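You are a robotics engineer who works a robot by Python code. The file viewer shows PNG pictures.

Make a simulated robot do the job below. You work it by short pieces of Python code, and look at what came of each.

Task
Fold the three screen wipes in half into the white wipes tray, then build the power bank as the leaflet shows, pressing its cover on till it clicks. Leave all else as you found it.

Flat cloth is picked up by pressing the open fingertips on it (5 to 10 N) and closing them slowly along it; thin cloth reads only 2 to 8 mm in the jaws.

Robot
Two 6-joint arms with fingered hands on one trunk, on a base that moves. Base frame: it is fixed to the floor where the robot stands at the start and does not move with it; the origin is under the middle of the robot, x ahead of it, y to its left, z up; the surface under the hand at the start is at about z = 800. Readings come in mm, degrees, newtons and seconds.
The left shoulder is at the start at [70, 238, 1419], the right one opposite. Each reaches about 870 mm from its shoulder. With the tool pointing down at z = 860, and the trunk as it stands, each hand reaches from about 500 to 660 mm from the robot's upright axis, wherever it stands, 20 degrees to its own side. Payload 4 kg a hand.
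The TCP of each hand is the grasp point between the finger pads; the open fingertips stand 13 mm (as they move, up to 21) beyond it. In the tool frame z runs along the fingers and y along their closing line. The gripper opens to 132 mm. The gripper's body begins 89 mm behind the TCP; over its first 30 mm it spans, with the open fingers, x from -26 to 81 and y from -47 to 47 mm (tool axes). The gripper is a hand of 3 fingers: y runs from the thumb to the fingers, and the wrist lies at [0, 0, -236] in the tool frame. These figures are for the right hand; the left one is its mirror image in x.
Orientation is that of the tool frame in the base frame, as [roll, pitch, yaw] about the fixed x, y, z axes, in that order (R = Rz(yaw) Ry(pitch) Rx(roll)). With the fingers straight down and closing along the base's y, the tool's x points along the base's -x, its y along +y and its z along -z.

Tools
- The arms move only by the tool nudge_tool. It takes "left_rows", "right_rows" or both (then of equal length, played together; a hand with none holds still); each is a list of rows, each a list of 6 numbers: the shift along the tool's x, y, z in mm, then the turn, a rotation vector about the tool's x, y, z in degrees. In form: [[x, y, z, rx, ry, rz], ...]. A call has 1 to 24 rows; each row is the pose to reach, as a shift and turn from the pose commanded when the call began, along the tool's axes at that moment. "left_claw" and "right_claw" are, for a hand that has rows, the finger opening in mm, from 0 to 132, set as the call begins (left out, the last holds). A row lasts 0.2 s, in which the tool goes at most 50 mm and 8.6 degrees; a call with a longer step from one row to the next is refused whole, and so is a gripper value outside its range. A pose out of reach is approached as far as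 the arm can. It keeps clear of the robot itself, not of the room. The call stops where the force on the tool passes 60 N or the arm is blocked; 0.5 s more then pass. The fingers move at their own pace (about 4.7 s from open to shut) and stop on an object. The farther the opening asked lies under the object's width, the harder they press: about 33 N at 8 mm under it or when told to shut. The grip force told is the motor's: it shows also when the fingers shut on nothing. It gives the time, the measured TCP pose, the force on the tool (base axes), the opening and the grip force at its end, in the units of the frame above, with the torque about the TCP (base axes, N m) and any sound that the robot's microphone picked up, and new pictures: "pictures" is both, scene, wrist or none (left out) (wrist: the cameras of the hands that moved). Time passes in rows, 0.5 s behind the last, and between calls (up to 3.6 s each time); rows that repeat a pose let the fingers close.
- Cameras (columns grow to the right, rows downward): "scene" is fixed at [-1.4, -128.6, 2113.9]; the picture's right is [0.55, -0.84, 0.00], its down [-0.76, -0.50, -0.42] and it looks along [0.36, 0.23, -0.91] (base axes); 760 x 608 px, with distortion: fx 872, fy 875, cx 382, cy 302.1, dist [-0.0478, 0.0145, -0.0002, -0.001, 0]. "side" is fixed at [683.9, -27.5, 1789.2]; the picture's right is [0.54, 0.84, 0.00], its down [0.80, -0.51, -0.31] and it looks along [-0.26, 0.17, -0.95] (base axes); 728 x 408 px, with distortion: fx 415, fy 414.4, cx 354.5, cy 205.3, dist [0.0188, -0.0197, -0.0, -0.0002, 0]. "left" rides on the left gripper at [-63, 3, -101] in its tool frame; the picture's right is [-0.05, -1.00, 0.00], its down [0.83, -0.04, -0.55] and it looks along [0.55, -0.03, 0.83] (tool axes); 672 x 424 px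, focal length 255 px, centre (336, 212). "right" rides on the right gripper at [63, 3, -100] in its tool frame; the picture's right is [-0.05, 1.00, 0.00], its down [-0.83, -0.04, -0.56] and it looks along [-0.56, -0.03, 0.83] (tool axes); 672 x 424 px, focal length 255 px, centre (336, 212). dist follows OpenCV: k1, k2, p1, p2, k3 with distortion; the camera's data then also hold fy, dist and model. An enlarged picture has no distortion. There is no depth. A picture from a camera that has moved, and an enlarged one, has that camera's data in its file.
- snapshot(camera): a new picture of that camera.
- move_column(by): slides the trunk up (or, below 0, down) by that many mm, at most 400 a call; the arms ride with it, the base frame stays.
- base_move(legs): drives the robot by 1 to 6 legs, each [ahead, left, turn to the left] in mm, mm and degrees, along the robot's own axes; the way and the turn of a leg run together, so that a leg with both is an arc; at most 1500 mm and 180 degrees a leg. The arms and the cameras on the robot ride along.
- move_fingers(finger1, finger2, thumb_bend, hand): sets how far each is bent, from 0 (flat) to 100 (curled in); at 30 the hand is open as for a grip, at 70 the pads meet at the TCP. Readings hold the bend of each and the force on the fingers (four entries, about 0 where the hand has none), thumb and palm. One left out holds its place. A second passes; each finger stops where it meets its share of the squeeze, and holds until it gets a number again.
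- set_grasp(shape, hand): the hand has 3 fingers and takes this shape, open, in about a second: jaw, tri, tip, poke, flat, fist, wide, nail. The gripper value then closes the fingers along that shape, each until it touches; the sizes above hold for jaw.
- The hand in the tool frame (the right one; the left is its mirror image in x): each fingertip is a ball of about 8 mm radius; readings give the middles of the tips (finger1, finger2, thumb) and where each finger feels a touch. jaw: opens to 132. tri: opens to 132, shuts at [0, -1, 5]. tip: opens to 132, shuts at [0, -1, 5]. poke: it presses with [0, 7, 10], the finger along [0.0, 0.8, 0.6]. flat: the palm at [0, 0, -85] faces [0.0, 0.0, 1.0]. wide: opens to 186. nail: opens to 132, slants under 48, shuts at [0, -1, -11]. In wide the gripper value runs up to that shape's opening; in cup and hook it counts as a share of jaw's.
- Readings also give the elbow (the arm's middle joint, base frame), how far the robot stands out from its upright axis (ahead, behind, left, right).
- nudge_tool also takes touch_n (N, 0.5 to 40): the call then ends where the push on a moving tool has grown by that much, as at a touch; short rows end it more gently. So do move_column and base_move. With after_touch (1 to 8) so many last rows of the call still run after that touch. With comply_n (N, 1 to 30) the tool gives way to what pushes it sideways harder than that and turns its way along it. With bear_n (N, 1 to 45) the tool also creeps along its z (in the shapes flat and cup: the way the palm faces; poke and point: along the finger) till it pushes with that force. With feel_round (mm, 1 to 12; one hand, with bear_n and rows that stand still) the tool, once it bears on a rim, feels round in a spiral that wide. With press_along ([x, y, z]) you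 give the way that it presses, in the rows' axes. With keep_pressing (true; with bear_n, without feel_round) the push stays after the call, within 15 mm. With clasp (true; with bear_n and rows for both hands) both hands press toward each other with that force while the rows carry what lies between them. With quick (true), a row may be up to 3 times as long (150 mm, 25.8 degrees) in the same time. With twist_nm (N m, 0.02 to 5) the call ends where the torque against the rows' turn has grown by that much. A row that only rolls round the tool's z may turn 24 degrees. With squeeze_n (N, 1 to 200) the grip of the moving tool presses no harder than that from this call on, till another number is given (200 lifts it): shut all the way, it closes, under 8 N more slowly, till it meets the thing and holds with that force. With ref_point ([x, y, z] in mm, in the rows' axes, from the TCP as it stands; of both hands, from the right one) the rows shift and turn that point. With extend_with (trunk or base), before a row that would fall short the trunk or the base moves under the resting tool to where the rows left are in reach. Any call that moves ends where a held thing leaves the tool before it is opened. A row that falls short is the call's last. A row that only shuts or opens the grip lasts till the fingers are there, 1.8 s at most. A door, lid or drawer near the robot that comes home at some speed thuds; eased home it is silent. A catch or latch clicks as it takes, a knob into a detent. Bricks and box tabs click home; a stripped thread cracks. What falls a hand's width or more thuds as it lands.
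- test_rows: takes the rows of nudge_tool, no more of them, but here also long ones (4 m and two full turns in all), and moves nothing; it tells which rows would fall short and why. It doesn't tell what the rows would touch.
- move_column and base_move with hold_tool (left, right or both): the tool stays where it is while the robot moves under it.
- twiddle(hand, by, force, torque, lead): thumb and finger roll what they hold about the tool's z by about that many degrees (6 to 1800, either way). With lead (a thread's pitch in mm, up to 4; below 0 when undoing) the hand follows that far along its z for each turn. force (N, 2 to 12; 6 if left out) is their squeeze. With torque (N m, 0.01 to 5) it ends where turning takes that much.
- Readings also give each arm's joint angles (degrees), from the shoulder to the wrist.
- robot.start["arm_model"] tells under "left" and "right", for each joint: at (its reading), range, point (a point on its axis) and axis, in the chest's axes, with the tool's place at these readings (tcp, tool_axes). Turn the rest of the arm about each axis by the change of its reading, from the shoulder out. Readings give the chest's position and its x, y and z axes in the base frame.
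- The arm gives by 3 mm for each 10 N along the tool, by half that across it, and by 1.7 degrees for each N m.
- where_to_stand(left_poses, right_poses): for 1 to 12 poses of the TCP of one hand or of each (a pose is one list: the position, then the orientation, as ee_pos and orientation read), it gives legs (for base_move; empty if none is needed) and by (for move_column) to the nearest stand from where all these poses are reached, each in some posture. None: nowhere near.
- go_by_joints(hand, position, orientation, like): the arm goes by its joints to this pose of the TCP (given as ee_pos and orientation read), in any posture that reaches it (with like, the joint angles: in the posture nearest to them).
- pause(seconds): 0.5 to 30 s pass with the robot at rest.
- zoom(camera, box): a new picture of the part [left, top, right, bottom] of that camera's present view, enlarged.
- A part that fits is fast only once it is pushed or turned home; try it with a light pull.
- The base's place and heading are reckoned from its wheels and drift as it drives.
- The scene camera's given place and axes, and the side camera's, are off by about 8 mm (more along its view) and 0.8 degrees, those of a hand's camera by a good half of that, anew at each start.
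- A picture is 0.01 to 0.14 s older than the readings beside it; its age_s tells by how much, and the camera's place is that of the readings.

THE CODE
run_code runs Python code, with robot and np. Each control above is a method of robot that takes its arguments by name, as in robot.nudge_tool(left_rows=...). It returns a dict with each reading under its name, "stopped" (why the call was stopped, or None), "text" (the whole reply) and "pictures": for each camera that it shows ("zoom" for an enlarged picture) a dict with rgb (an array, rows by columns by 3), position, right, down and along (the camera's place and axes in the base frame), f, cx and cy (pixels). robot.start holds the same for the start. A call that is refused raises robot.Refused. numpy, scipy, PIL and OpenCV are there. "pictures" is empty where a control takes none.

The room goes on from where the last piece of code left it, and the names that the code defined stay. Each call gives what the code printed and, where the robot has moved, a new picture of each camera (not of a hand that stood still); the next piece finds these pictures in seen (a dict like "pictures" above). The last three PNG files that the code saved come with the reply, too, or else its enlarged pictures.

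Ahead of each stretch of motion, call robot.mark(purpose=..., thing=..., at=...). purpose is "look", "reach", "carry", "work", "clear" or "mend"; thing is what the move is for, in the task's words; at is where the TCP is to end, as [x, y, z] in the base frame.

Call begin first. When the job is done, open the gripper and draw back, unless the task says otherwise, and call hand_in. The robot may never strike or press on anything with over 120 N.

Request:
begin()

```text
The code runs in /workdir/runs/start0.
t: 0.0
left_ee_pos: [471.1, 214.2, 977.0]
left_orientation: [-180.0, -0.1, 180.0]
left_wrist_force: [0.0, 0.0, 0.0]
left_moment: [0.0, 0.0, 0.0]
left_gripper_width: 132.0
left_grip_force: 0.0
left_shape: jaw
left_bend: [30.0, 30.0, 30.0]
left_finger forces: [0.1, 0.1, 0.0, 0.1, 0.0, 0.0]
left_fingertips: [[-12.2, 73.9, 4.6], [12.2, 73.7, 4.6], [0.3, -75.1, 4.3]]
left_joint angles: [12.4, -4.7, 0.0, 101.7, -5.0, -114.0, 89.0]
left_elbow: [168.0, 212.0, 1114.0]
right_ee_pos: [566.6, -253.5, 909.3]
right_orientation: [-180.0, -0.1, 180.0]
right_wrist_force: [0.0, 0.0, 0.0]
right_moment: [0.0, 0.0, 0.0]
right_gripper_width: 132.0
right_grip_force: 0.0
right_shape: jaw
right_bend: [30.0, 30.0, 30.0]
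right_finger forces: [0.0, 0.0, 0.1, 0.1, 0.0, 0.1]
right_fingertips: [[11.7, 73.9, 5.3], [-12.5, 73.9, 4.5], [-0.1, -75.8, 4.5]]
right_joint angles: [28.0, 1.9, 0.0, 66.8, 1.7, -94.8, -90.8]
right_elbow: [247.0, -248.0, 1151.0]
trunk travel left (down, up): [-865.0, 75.0]
robot x, y, heading: [1.2, -1.1, -0.1]
stands out: [600.0, 240.0, 300.0, 340.0]
chest position: [3.7, -0.2, 1418.8]
chest axes: [[1.0, 0.0, -0.0026], [0.0, 1.0, 0.0001], [0.0026, -0.0001, 1.0]]
at 0 s; pictures: scene, right, left, side
```

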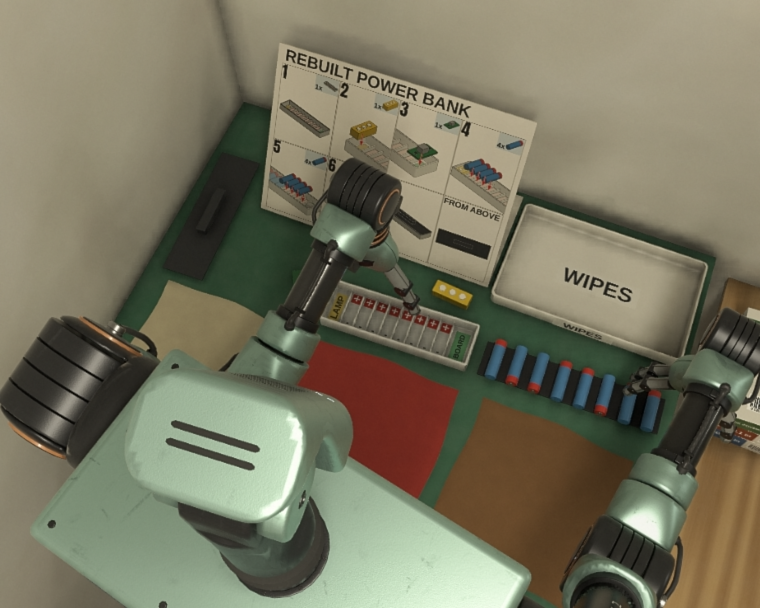

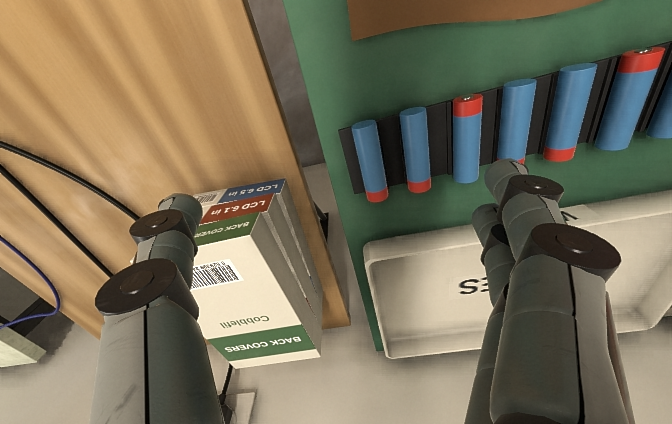

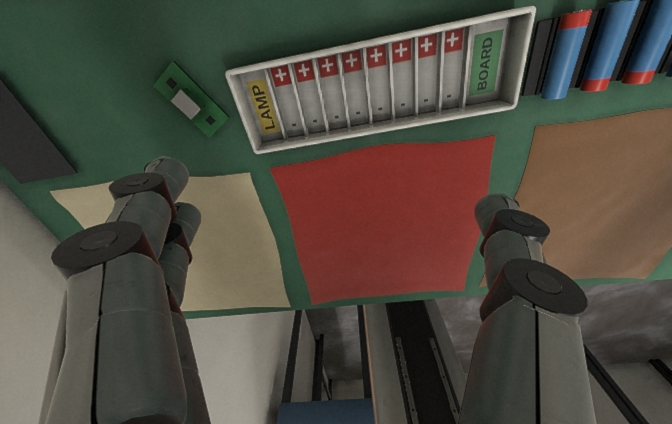

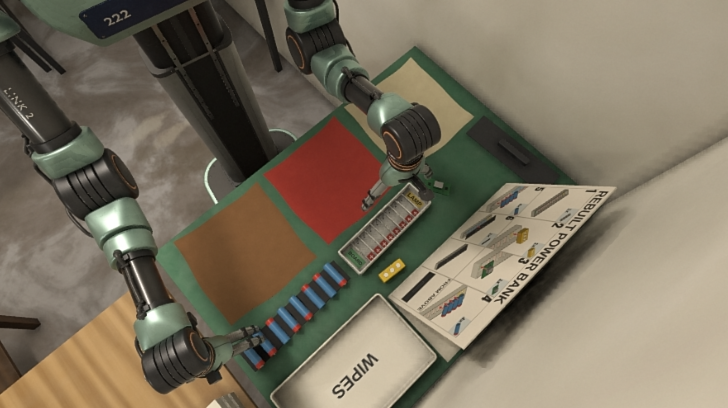

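```python
from PIL import Image
import cv2, json
print(robot.start.keys())
print(robot.start['arm_model'])
for k,v in robot.start['pictures'].items():
    print(k,{a:b for a,b in v.items() if a!='rgb'}, v['rgb'].shape)
z1=robot.zoom(camera='scene', box=[255,35,545,290])
z2=robot.zoom(camera='side', box=[380,170,625,355])
print({a:b for a,b in z1['pictures']['zoom'].items() if a!='rgb'}, z1['pictures']['zoom']['rgb'].shape)
print(z1['text'])
```

```text
dict_keys(['stopped', 'text', 't', 'left_ee_pos', 'left_orientation', 'left_wrist_force', 'left_moment', 'left_gripper_width', 'left_grip_force', 'left_shape', 'left_bend', 'left_finger forces', 'left_fingertips', 'left_joint angles', 'left_elbow', 'right_ee_pos', 'right_orientation', 'right_wrist_force', 'right_moment', 'right_gripper_width', 'right_grip_force', 'right_shape', 'right_bend', 'right_finger forces', 'right_fingertips', 'right_joint angles', 'right_elbow', 'trunk travel left (down, up)', 'robot x, y, heading', 'stands out', 'chest position', 'chest axes', 'pictures', 'arm_model'])
{'left': {'at': [12.41, -4.66, 0.0, 101.69, -4.96, -113.95, 88.97], 'range': [[-66.0, 170.0], [-23.0, 147.0], [0.0, 0.0], [2.0, 144.0], [-164.0, 164.0], [-115.0, 115.0], [-172.0, 172.0]], 'point': [[66.3, 168.1, 0.6], [66.3, 237.9, 0.6], [87.1, 230.0, -93.0], [164.9, 211.8, -304.7], [269.2, 211.1, -290.5], [464.9, 214.6, -202.6], [465.1, 214.6, -257.6]], 'axis': [[0.0, -1.0, 0.0001], [0.9761, 0.0, 0.2174], [0.0, 0.0, 0.0], [-0.0177, -0.9967, 0.0794], [-0.912, -0.0165, -0.41], [0.0179, -0.9998, 0.0006], [-0.0044, 0.0005, 1.0]], 'slides': [False, False, False, False, False, False, False], 'tcp': [465.9, 214.5, -439.0], 'tool_axes': [[-1.0, 0.0001, -0.0044], [0.0001, 1.0, -0.0005], [0.0044, -0.0005, -1.0]]}, 'right': {'at': [28.04, 1.9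, 0.0, 66.83, 1.67, -94.78, -90.75], 'range': [[-66.0, 170.0], [-23.0, 147.0], [0.0, 0.0], [2.0, 144.0], [-164.0, 164.0], [-115.0, 115.0], [-172.0, 172.0]], 'point': [[66.3, -167.7, 0.6], [66.3, -237.5, 0.6], [111.7, -240.7, -84.1], [244.0, -248.1, -267.6], [347.1, -250.4, -288.5], [560.8, -253.2, -269.7], [561.0, -253.2, -324.7]], 'axis': [[0.0, -1.0, 0.0001], [-0.8814, -0.0001, -0.4724], [0.0, 0.0, 0.0], [-0.0157, -0.9994, 0.0294], [0.9961, -0.013, 0.0878], [-0.0131, -0.9999, 0.0004], [0.0044, -0.0005, -1.0]], 'slides': [False, False, False, False, False, False, False], 'tcp': [561.8, -253.3, -506.0], 'tool_axes': [[-1.0, -0.0001, -0.0044], [-0.0001, 1.0, -0.0005], [0.0044, -0.0005, -1.0]]}}
scene {'position': array([-1.4000e+00, -1.2860e+02,  2.1139e+03]), 'right': array([ 0.5482, -0.8364,  0.    ]), 'down': array([-0.7571, -0.4962, -0.4248]), 'along': array([ 0.3553,  0.2329, -0.9053]), 'f': 872.0, 'cx': 382.0, 'cy': 302.1, 'fy': 875.0, 'dist': array([-0.0478,  0.0145, -0.0002, -0.001 ,  0.    ]), 'model': 'radial', 'age_s': 0.037} (608, 760, 3)
right {'position': array([ 503.6, -249.7, 1009.8]), 'right': array([ 5.220e-02,  9.987e-01, -2.000e-04]), 'down': array([ 0.8304, -0.0432,  0.5554]), 'along': array([ 0.5547, -0.0293, -0.8315]), 'f': 255.4, 'cx': 336.0, 'cy': 212.0, 'age_s': 0.041} (424, 672, 3)
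left {'position': array([ 533.7,  217.4, 1078.5]), 'right': array([ 5.160e-02, -9.987e-01,  1.000e-04]), 'down': array([-0.8308, -0.0428,  0.5549]), 'along': array([-0.5542, -0.0287, -0.8319]), 'f': 255.4, 'cx': 336.0, 'cy': 212.0, 'age_s': 0.043} (424, 672, 3)
side {'position': array([ 683.9,  -27.5, 1789.2]), 'right': array([0.5357, 0.8444, 0.    ]), 'down': array([ 0.8018, -0.5087, -0.3136]), 'along': array([-0.2648,  0.168 , -0.9496]), 'f': 415.0, 'cx': 354.5, 'cy': 205.3, 'fy': 414.4, 'dist': array([ 0.0188, -0.0197, -0.    , -0.0002,  0.    ]), 'model': 'radial', 'age_s': 0.039} (408, 728, 3)
{'position': array([-1.4000e+00, -1.2860e+02,  2.1139e+03]), 'right': array([ 0.5482, -0.8364,  0.    ]), 'down': array([-0.7571, -0.4962, -0.4248]), 'along': array([ 0.3553,  0.2329, -0.9053]), 'f': 2068.3, 'cx': 336.6, 'cy': 635.1, 'age_s': 0.037} (607, 760, 3)
2.37 times; it has an f, cx and cy of its own
at 0 s; pictures: 002_zoom.png, 003_zoom.png
```

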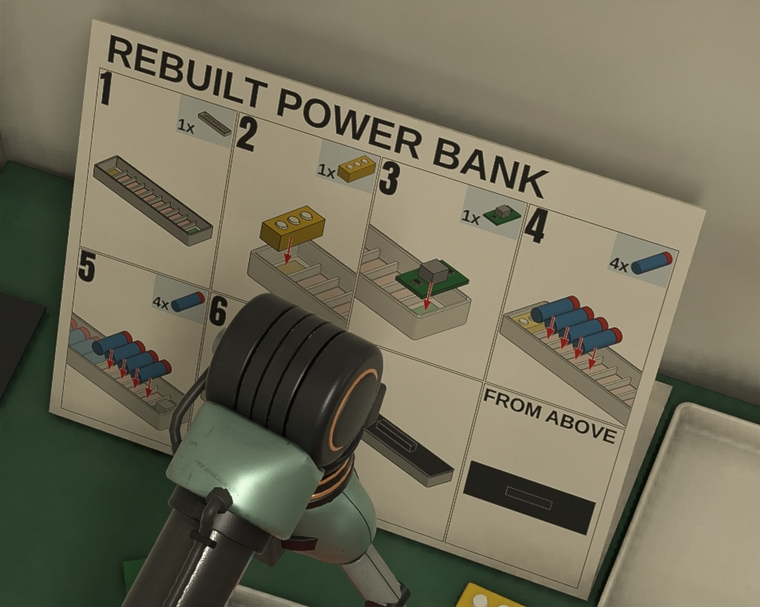

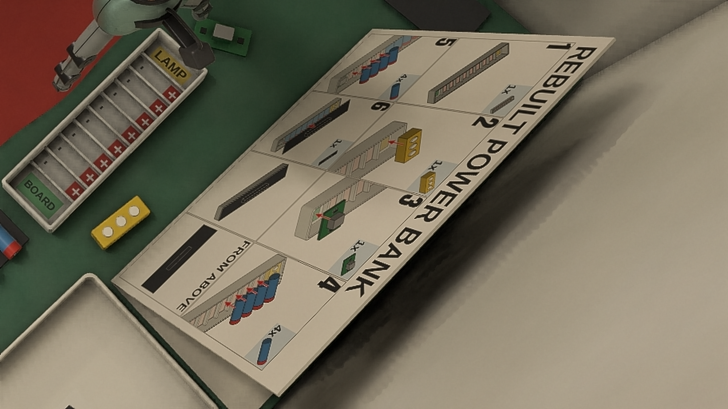

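```python
P={}
def zz(name,cam,box):
    r=robot.zoom(camera=cam, box=box)
    P[name]=r['pictures']['zoom']
    Image.fromarray(P[name]['rgb']).save(f'{name}.png')
    return P[name]
for k,v in robot.start['pictures'].items(): P['start_'+k]=v
zz('l1','scene',[335,85,465,190])
zz('l2','scene',[440,115,540,215])
zz('l3','side',[440,190,540,270])
```

```text
at 0 s; pictures: l1.png, l2.png, l3.png
```

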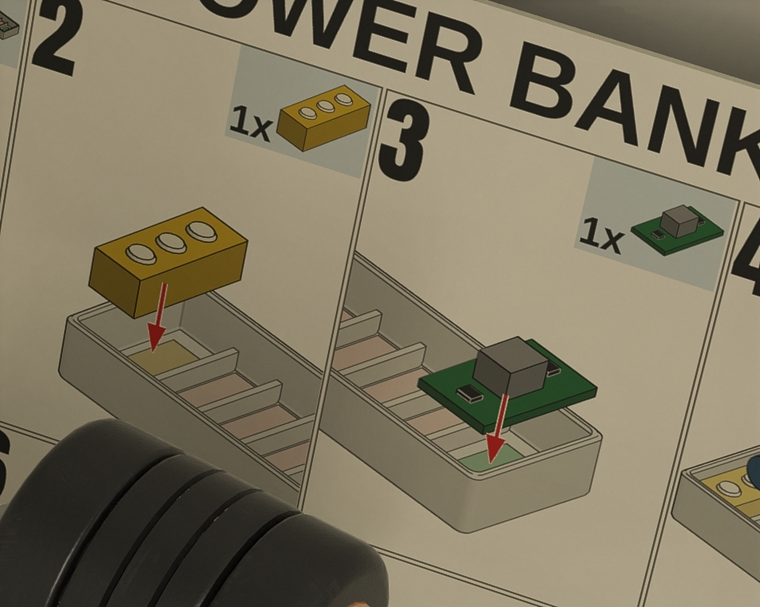

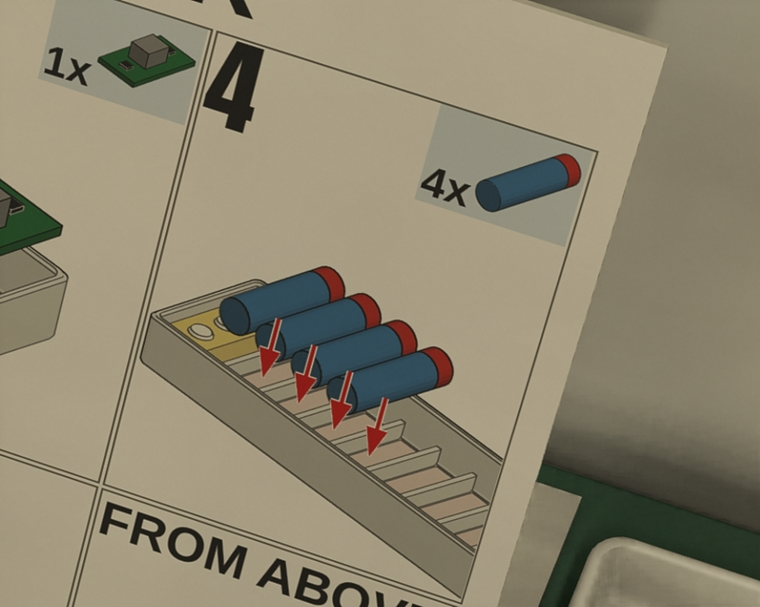

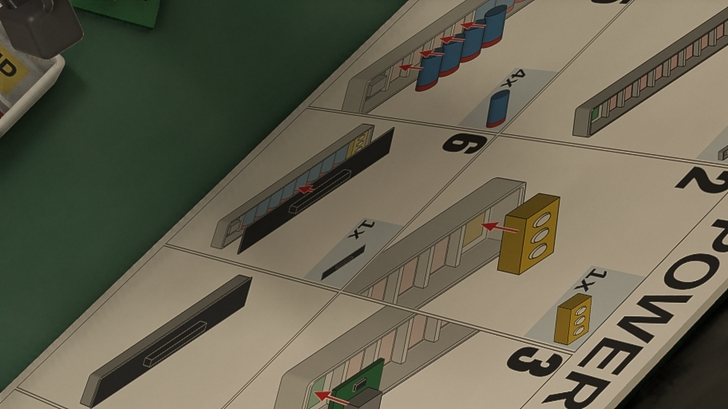

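```python
zz('case_l','left',[140,0,560,200])
zz('cells_r','right',[320,20,672,240])
zz('cover_s','scene',[140,140,300,290])
```

```text
at 0 s; pictures: case_l.png, cells_r.png, cover_s.png
```

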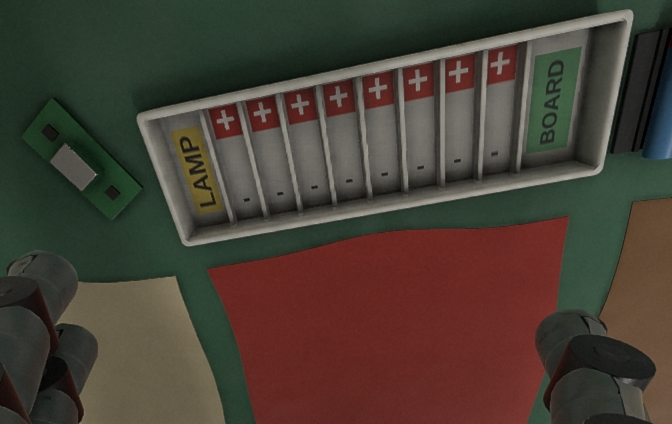

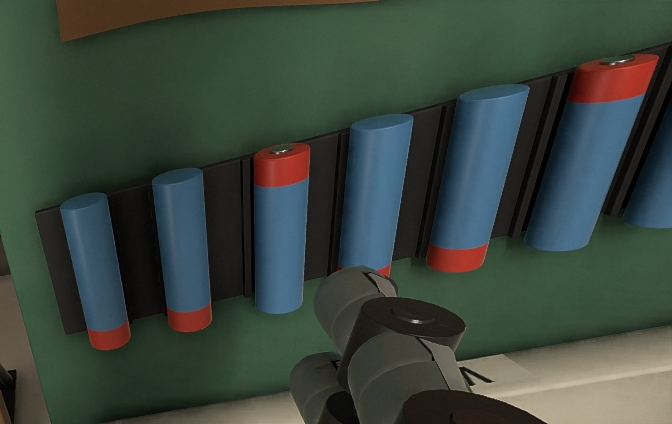

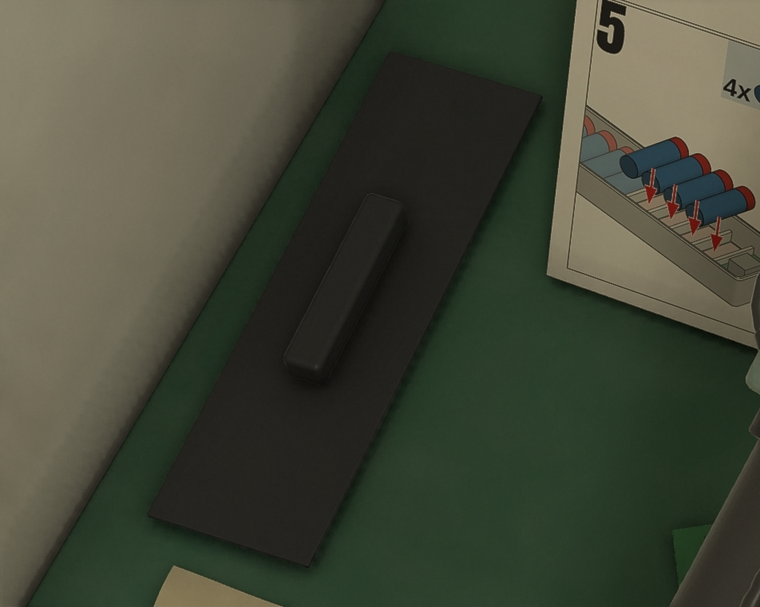

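```python
from scipy.spatial.transform import Rotation as Rot
from PIL import ImageDraw
def proj(c,X):
    X=np.asarray(X,float); d=X-np.array(c['position'])
    x=d@np.array(c['right']); y=d@np.array(c['down']); z=d@np.array(c['along'])
    x=x/z; y=y/z
    if 'dist' in c:
        k1,k2,p1,p2,k3=c['dist']; r2=x*x+y*y; s=1+k1*r2+k2*r2**2+k3*r2**3
        x,y=x*s+2*p1*x*y+p2*(r2+2*x*x), y*s+p1*(r2+2*y*y)+2*p2*x*y
    u=np.stack([c['f']*x+c['cx'], c.get('fy',c['f'])*y+c['cy']],-1)
    u[z<=0]=-1e4
    return u
def ray(c,uv):
    u,v=uv
    x=(u-c['cx'])/c['f']; y=(v-c['cy'])/c.get('fy',c['f'])
    if 'dist' in c:
        p=cv2.undistortPoints(np.array([[[x,y]]],float),np.eye(3),np.array(c['dist'],float))[0,0]; x,y=p
    d=x*np.array(c['right'])+y*np.array(c['down'])+np.array(c['along'])
    return np.array(c['position'],float), d/np.linalg.norm(d)
def onz(c,uv,z):
    o,d=ray(c,uv); return o+d*(z-o[2])/d[2]
def tri(*obs):
    A=np.zeros((3,3));b=np.zeros(3)
    R=[ray(c,uv) for c,uv in obs]
    for o,d in R:
        M=np.eye(3)-np.outer(d,d);A+=M;b+=M@o
    X=np.linalg.solve(A,b)
    return X,[float(np.linalg.norm(np.cross(X-o,d))) for o,d in R]
def ortho(c,z,x0,x1,y0,y1,s=1.0,grid=50,name=None,gain=1.0):
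    # picture: up = +x, left = +y
    H=int((x1-x0)*s);W=int((y1-y0)*s)
    xs=x1-(np.arange(H)+0.5)/s; ys=y1-(np.arange(W)+0.5)/s
    X=np.stack([np.repeat(xs[:,None],W,1),np.repeat(ys[None],H,0),np.full((H,W),z)],-1)
    u=proj(c,X).astype(np.float32)
    im=cv2.remap(np.ascontiguousarray(c['rgb']),u[...,0],u[...,1],cv2.INTER_CUBIC)
    im=np.clip(im*gain,0,255).astype(np.uint8) if gain!=1 else im
    I=Image.fromarray(im)
    if grid:
        D=ImageDraw.Draw(I,'RGBA')
        for x in range(int(np.ceil(x0/grid))*grid,int(x1)+1,grid):
            r=(x1-x)*s; D.line([(0,r),(W,r)],fill=(255,255,0,70)); D.text((2,r-10),str(x),fill=(0,255,255,255))
        for y in range(int(np.ceil(y0/grid))*grid,int(y1)+1,grid):
            q=(y1-y)*s; D.line([(q,0),(q,H)],fill=(255,255,0,70)); D.text((q+2,2),str(y),fill=(0,255,255,255))
    if name: I.save(name+'.png')
    return np.array(I)
_=ortho(P['start_scene'],800,100,900,-400,750,1.0,name='o_scene')
_=ortho(P['start_side'],800,100,900,-400,750,1.0,name='o_side')
_=ortho(P['start_left'],800,100,900,-400,750,1.0,name='o_left')
```

```text
at 0 s; pictures: o_scene.png, o_side.png, o_left.png
```

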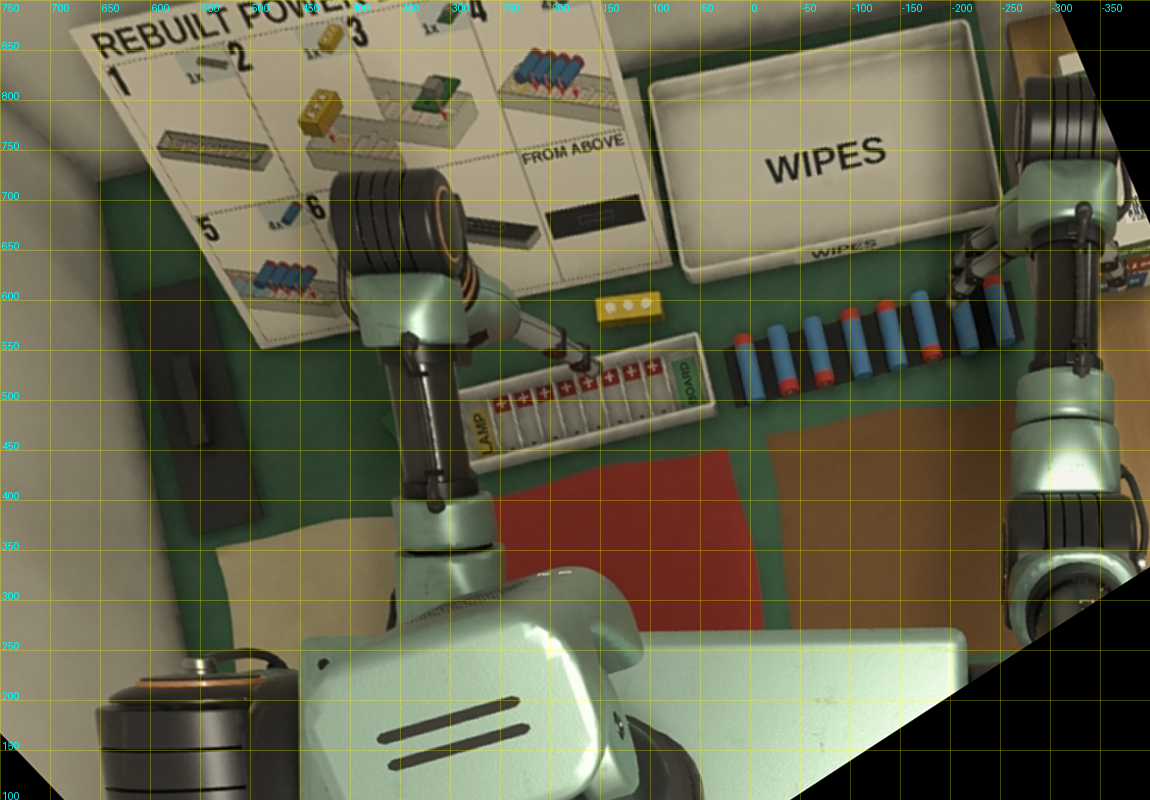

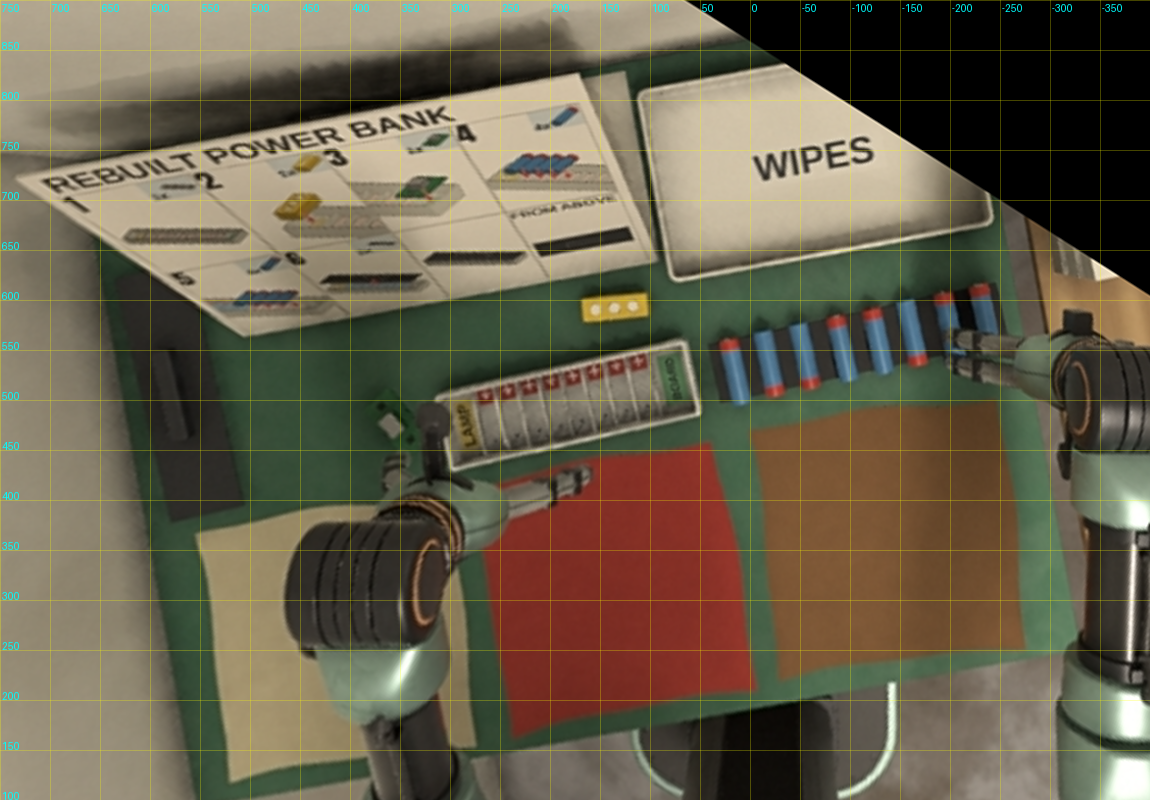

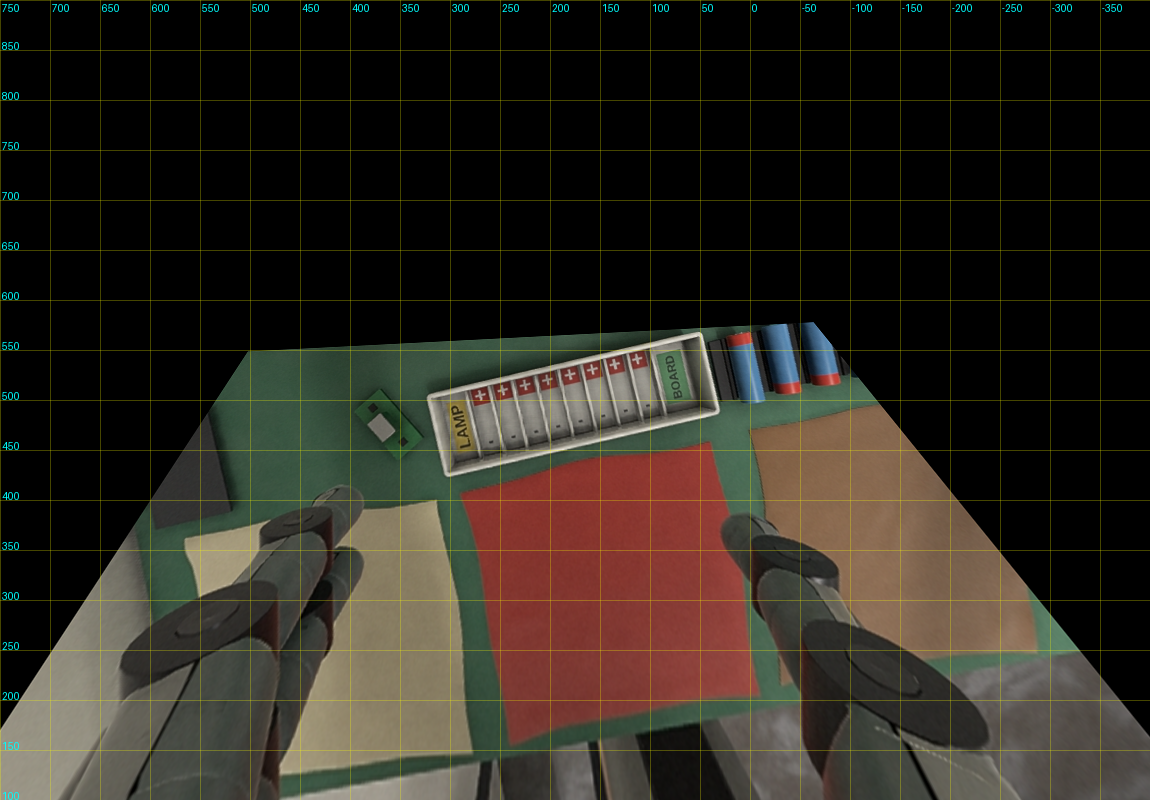

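```python
zz('s1','side',[0,0,420,300])
zz('s2','scene',[470,180,760,460])
zz('s3','left',[150,260,672,424])
```

```text
at 0 s; pictures: s1.png, s2.png, s3.png
```

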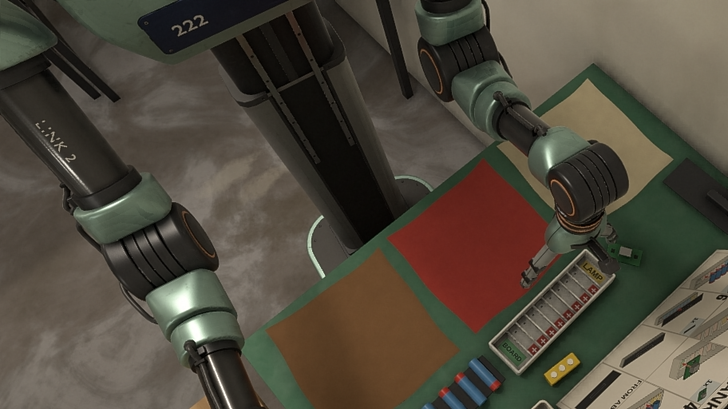

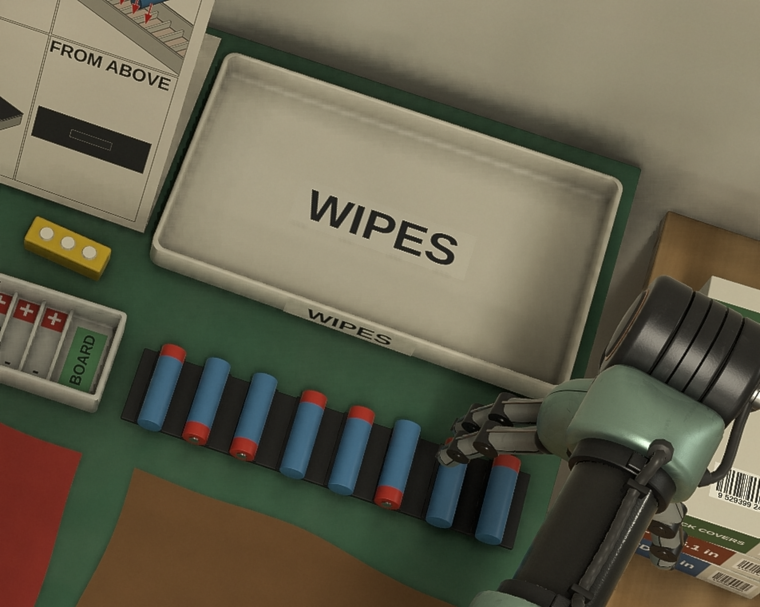

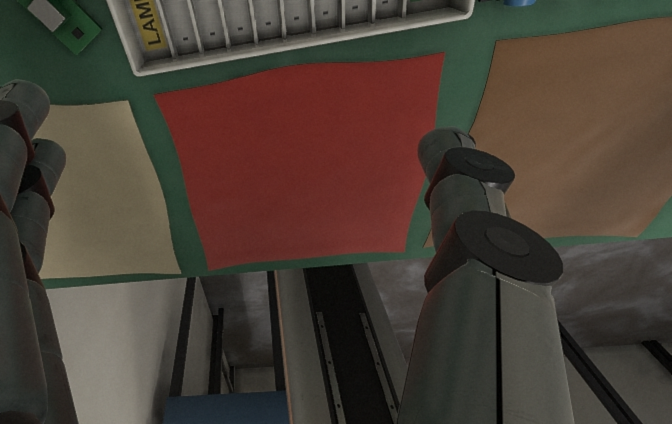

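```python
np.set_printoptions(precision=1,suppress=True,linewidth=150)
sc,sd,lf,rt=P['start_scene'],P['start_side'],P['start_left'],P['start_right']
print('leg left floor',onz(P['s1'],(408,98),0),'legs right',onz(P['s1'],(117,100),0),onz(P['s1'],(97,98),0), onz(sd,(37,322),0))
print('wall floor', onz(P['s1'],(420,68),0), onz(P['s1'],(470,135),0))
print('base ring',[onz(P['s1'],p,250) for p in [(308,245),(322,218),(400,178),(432,187),(323,275)]])
for n,a,b in [('leaf TL',(281,43),(618,186)),('leaf TR',(536,122),(464,350)),('leaf BR',(489,286),(388,298)),('leaf BL',(262,207),(504,183)),
  ('tray near L',(492,294),(378,293)),('tray far L',(527,205),(437,358)),('tray near R',(676,359),(270,397)),('case nr',(467,368),(360,275)),('case fr',(480,324),(338,252))]:
    print(n,tri((sc,a),(sd,b)))
_=ortho(sd,0,-900,900,-1000,900,0.5,grid=200,name='o_floor')
_=ortho(lf,0,-2000,400,-1200,1200,0.4,grid=200,name='o_floor2',gain=1.8)
```

```text
leg left floor [-624.3  346.7    0. ] legs right [-1197.7  -573.5     0. ] [-1246.1  -633.5     0. ] [  -88.7 -1093.1     0. ]
wall floor [-717.6  450.9    0. ] [-364.2  460.1   -0. ]
base ring [array([-154.4, -200.2,  250. ]), array([-210.3, -126.9,  250. ]), array([-202.9,  133.6,  250. ]), array([-124. ,  200.8,  250. ]), array([ -47.3, -204.6,  250. ])]
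leaf TL (array([ 710.9,  535.4, 1048.7]), [9.457460707835123, 9.457460707835045])
leaf TR (array([ 792.7,  118.5, 1048.1]), [3.1111902484592027, 3.1111902484591503])
leaf BR (array([642.9,  84.8, 789.4]), [7.727165938648345, 7.727165938648314])
leaf BL (array([559.8, 500. , 787.9]), [7.21729511423253, 7.2172951142324795])
tray near L (array([622. ,  69.3, 811.5]), [7.317158214602489, 7.317158214602494])
tray far L (array([810.4, 104.5, 801.9]), [5.680898601702318, 5.680898601702272])
tray near R (array([ 681.1, -241.7,  817. ]), [2.9562125190013258, 2.956212519001325])
case nr (array([545.8,  63.6, 654.9]), [14.867110163656156, 14.867110163656186])
case fr (array([513.3,  37.4, 929.2]), [2.490153163167019, 2.490153163167011])
at 0 s; pictures: o_floor.png, o_floor2.png
```

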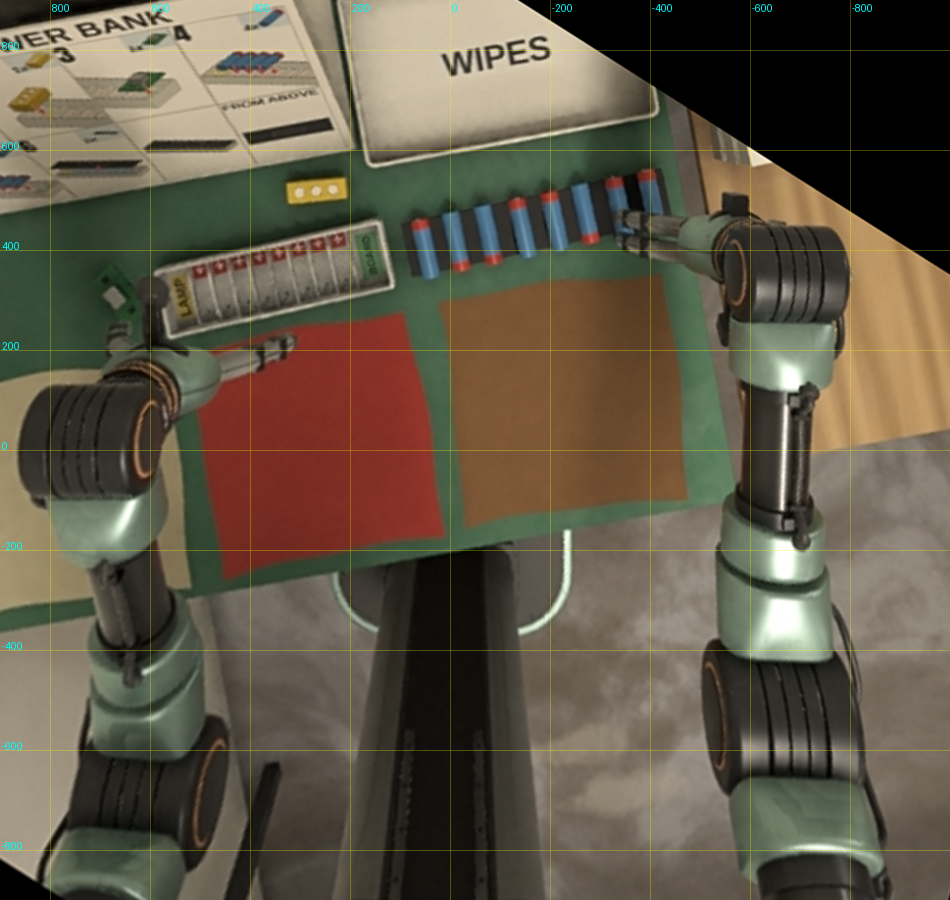

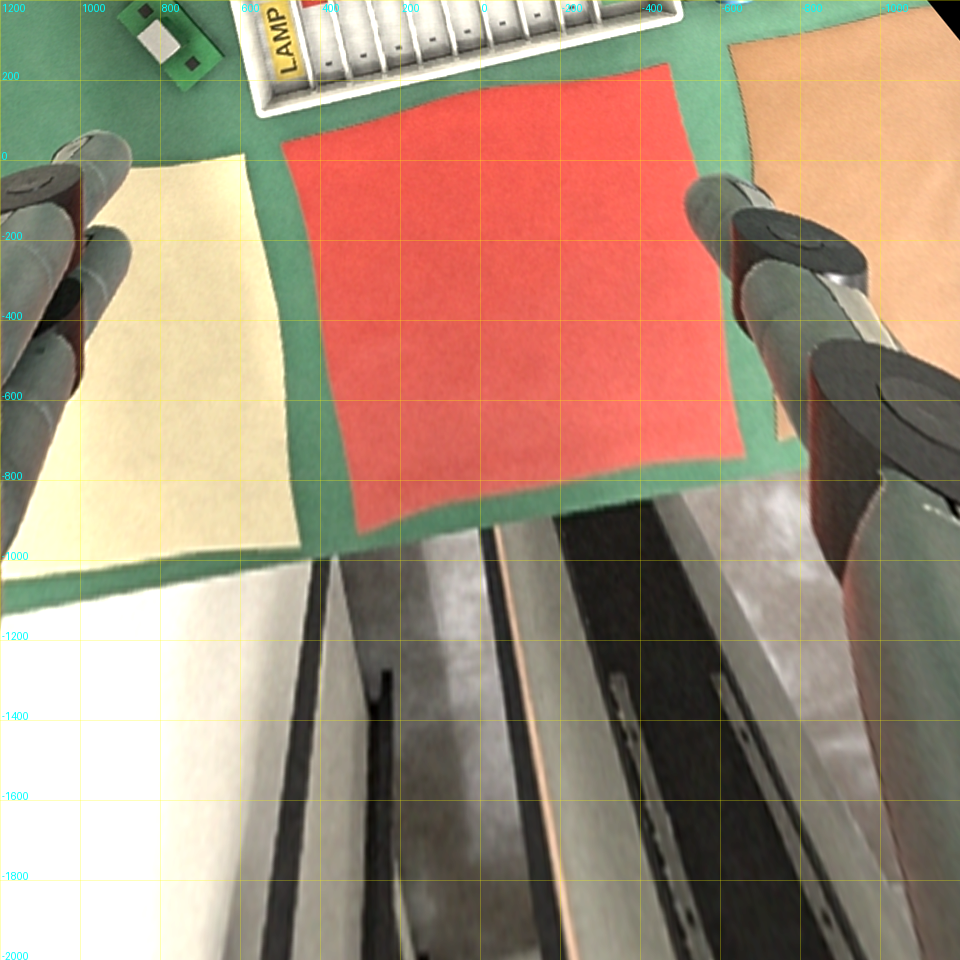

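```python
from scipy.optimize import least_squares
AM=robot.start['arm_model']
IDX=[0,1,3,4,5,6]
def rodr(a,t):
    K=np.array([[0,-a[2],a[1]],[a[2],0,-a[0]],[-a[1],a[0],0]]); return np.eye(3)+np.sin(t)*K+(1-np.cos(t))*K@K
_M={}
for h in ['left','right']:
    m=AM[h]; _M[h]=dict(at=np.array(m['at'])[IDX],pt=np.array(m['point'])[IDX],ax=[np.array(m['axis'][i])/np.linalg.norm(m['axis'][i]) for i in IDX],
        rng=np.array(m['range'])[IDX],tcp=np.array(m['tcp']),R=Rot.from_matrix(np.array(m['tool_axes']).T).as_matrix())
def fk(h,q,pts=False):
    m=_M[h]; R=np.eye(3); t=np.zeros(3); out=[]
    for i in range(6):
        out.append(R@m['pt'][i]+t)
        Ri=rodr(m['ax'][i],np.radians(q[i]-m['at'][i])); ti=m['pt'][i]-Ri@m['pt'][i]
        t=R@ti+t; R=R@Ri
    p=R@m['tcp']+t; Rr=R@m['R']
    return (p,Rr,out) if pts else (p,Rr)
def Rz(a): return Rot.from_euler('z',a,degrees=True).as_matrix()
def Ry(a): return Rot.from_euler('y',a,degrees=True).as_matrix()
def Rx(a): return Rot.from_euler('x',a,degrees=True).as_matrix()
def rpy2R(o): return Rot.from_euler('xyz',o,degrees=True).as_matrix()
def R2rpy(R): return Rot.from_matrix(R).as_euler('xyz',degrees=True)
def ik(h,p,R,stand,q0=None):
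    # stand = x,y,heading,chest z
    Rb=Rz(stand[2]); c=np.array([stand[0],stand[1],stand[3]])+Rb@np.array([2.5,0.9,0])
    pl=Rb.T@(np.array(p)-c)+np.array([0,0,0]); Rl=Rb.T@R
    m=_M[h]
    if q0 is None:
        q0=np.array([15,0,85,0,-100,0.])
        _,R0=fk(h,q0); best=None
        for r in range(-170,171,20):
            q=q0.copy(); q[5]=r; e=np.linalg.norm(Rot.from_matrix(fk(h,q)[1].T@Rl).as_rotvec())
            if best is None or e<best[0]: best=(e,q)
        q0=best[1]
    def f(q):
        a,b=fk(h,q); return np.r_[a-pl,200*Rot.from_matrix(b.T@Rl).as_rotvec()]
    lo=m['rng'][:,0];hi=m['rng'][:,1]
    s=least_squares(f,np.clip(q0,lo+.01,hi-.01),bounds=(lo,hi),max_nfev=60)
    _,_,pts=fk(h,s.x,True)
    return s.x,float(np.linalg.norm(s.fun)),[Rb@a+c for a in pts]
def down(yaw,tilt=0,tdir=10):
    # tool z down, tool y pointing to azimuth yaw; then fingers tipped by tilt toward azimuth tdir
    y=np.array([np.cos(np.radians(yaw)),np.sin(np.radians(yaw)),0]); z=np.array([0,0,-1.]); R=np.c_[np.cross(y,z),y,z]
    return Rz(tdir)@Ry(-tilt)@Rz(-tdir)@R
print(ik('left',[471.1,214.2,977],down(90),(1.2,-1.1,-0.1,1418.8))[:2])
print(ik('right',[566.6,-253.5,909.3],down(90),(1.2,-1.1,-0.1,1418.8))[:2])
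print('rails',tri((P['s1'],(318,163)),(P['s3'],(361,313))),tri((P['s1'],(358,138)),(P['s3'],(320,313))))
TH=10.0
def T2B(u,v,z=None):
    p=Rz(TH)@np.array([u,v,0 if z is None else z]); return p
def B2T(p): return Rz(-TH)@np.array([p[0],p[1],p[2] if len(p)>2 else 0])
```

```text
(array([  12.6,   -4.5,  100.9,   -4.8, -113.6,   89.2]), 1.0647688855479893e-13)
(array([ 28.6,   1.8,  65.3,   1.6, -94.1, -90.8]), 6.526032758036337e-14)
rails (array([-51.9, -44.6, 730.6]), [2.0669630244238943, 2.06696302442387]) (array([-43. ,  46.1, 744.9]), [7.896479682590547, 7.89647968259063])
at 0 s; pictures: none, as the robot has not moved
```

```python
def orthoT(c,z,u0,u1,v0,v1,s=1.0,grid=50,name=None,gain=1.0,th=None):
    th=TH if th is None else th
    R=Rz(-th); c2=dict(c)
    for k in ['position','right','down','along']: c2[k]=R@np.array(c[k])
    return ortho(c2,z,u0,u1,v0,v1,s,grid,name,gain)
def zoomto(cam,ref,pts,pad=4):
    u=proj(ref,np.array(pts,float)); H,W=ref['rgb'].shape[:2]
    b=[max(0,u[:,0].min()-pad),max(0,u[:,1].min()-pad),min(W,u[:,0].max()+pad),min(H,u[:,1].max()+pad)]
    return robot.zoom(camera=cam,box=[int(round(a)) for a in b])['pictures']['zoom']
def tiles(cam,n):
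    ref=robot.snapshot(camera=cam)['pictures'][cam]
    H,W=ref['rgb'].shape[:2]; out=[]
    for i in range(n):
        for j in range(n):
            b=[max(0,j*W/n-6),max(0,i*H/n-4),min(W,(j+1)*W/n+6),min(H,(i+1)*H/n+4)]
            out.append(robot.zoom(camera=cam,box=[int(a) for a in b])['pictures']['zoom'])
    return ref,out
def hires(cam,n=3):
    ref,ts=tiles(cam,n)
    H,W=ref['rgb'].shape[:2]; f=ref['f']*n; cx=ref['cx']*n; cy=ref['cy']*n
    im=np.zeros((H*n,W*n,3),np.uint8)
    for t in ts:
        k=f/t['f']; M=np.array([[k,0,cx-k*t['cx']],[0,k,cy-k*t['cy']]])
        w=cv2.warpAffine(np.ascontiguousarray(t['rgb']),M,(W*n,H*n),flags=cv2.INTER_CUBIC,borderMode=cv2.BORDER_REPLICATE)
        m=cv2.warpAffine(np.ones(t['rgb'].shape[:2],np.uint8),M,(W*n,H*n),flags=cv2.INTER_NEAREST)>0
        im[m]=w[m]
    return dict(rgb=im,f=f,cx=cx,cy=cy,position=ts[0]['position'],right=ts[0]['right'],down=ts[0]['down'],along=ts[0]['along'])
import time
t0=time.time()
for cam in ['scene','side','left','right']:
    P['H0_'+cam]=hires(cam,3); print(cam,time.time()-t0)
_=orthoT(P['H0_side'],800,150,900,-420,600,1.2,name='a')
_=orthoT(P['H0_left'],800,150,900,-420,600,1.2,name='b')
_=orthoT(P['H0_right'],800,150,900,-520,500,1.2,name='c')
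```

```text
scene 7.29258394241333
side 11.725856065750122
left 15.430892705917358
right 19.14713454246521
at 0 s; pictures: a.png, b.png, c.png
```

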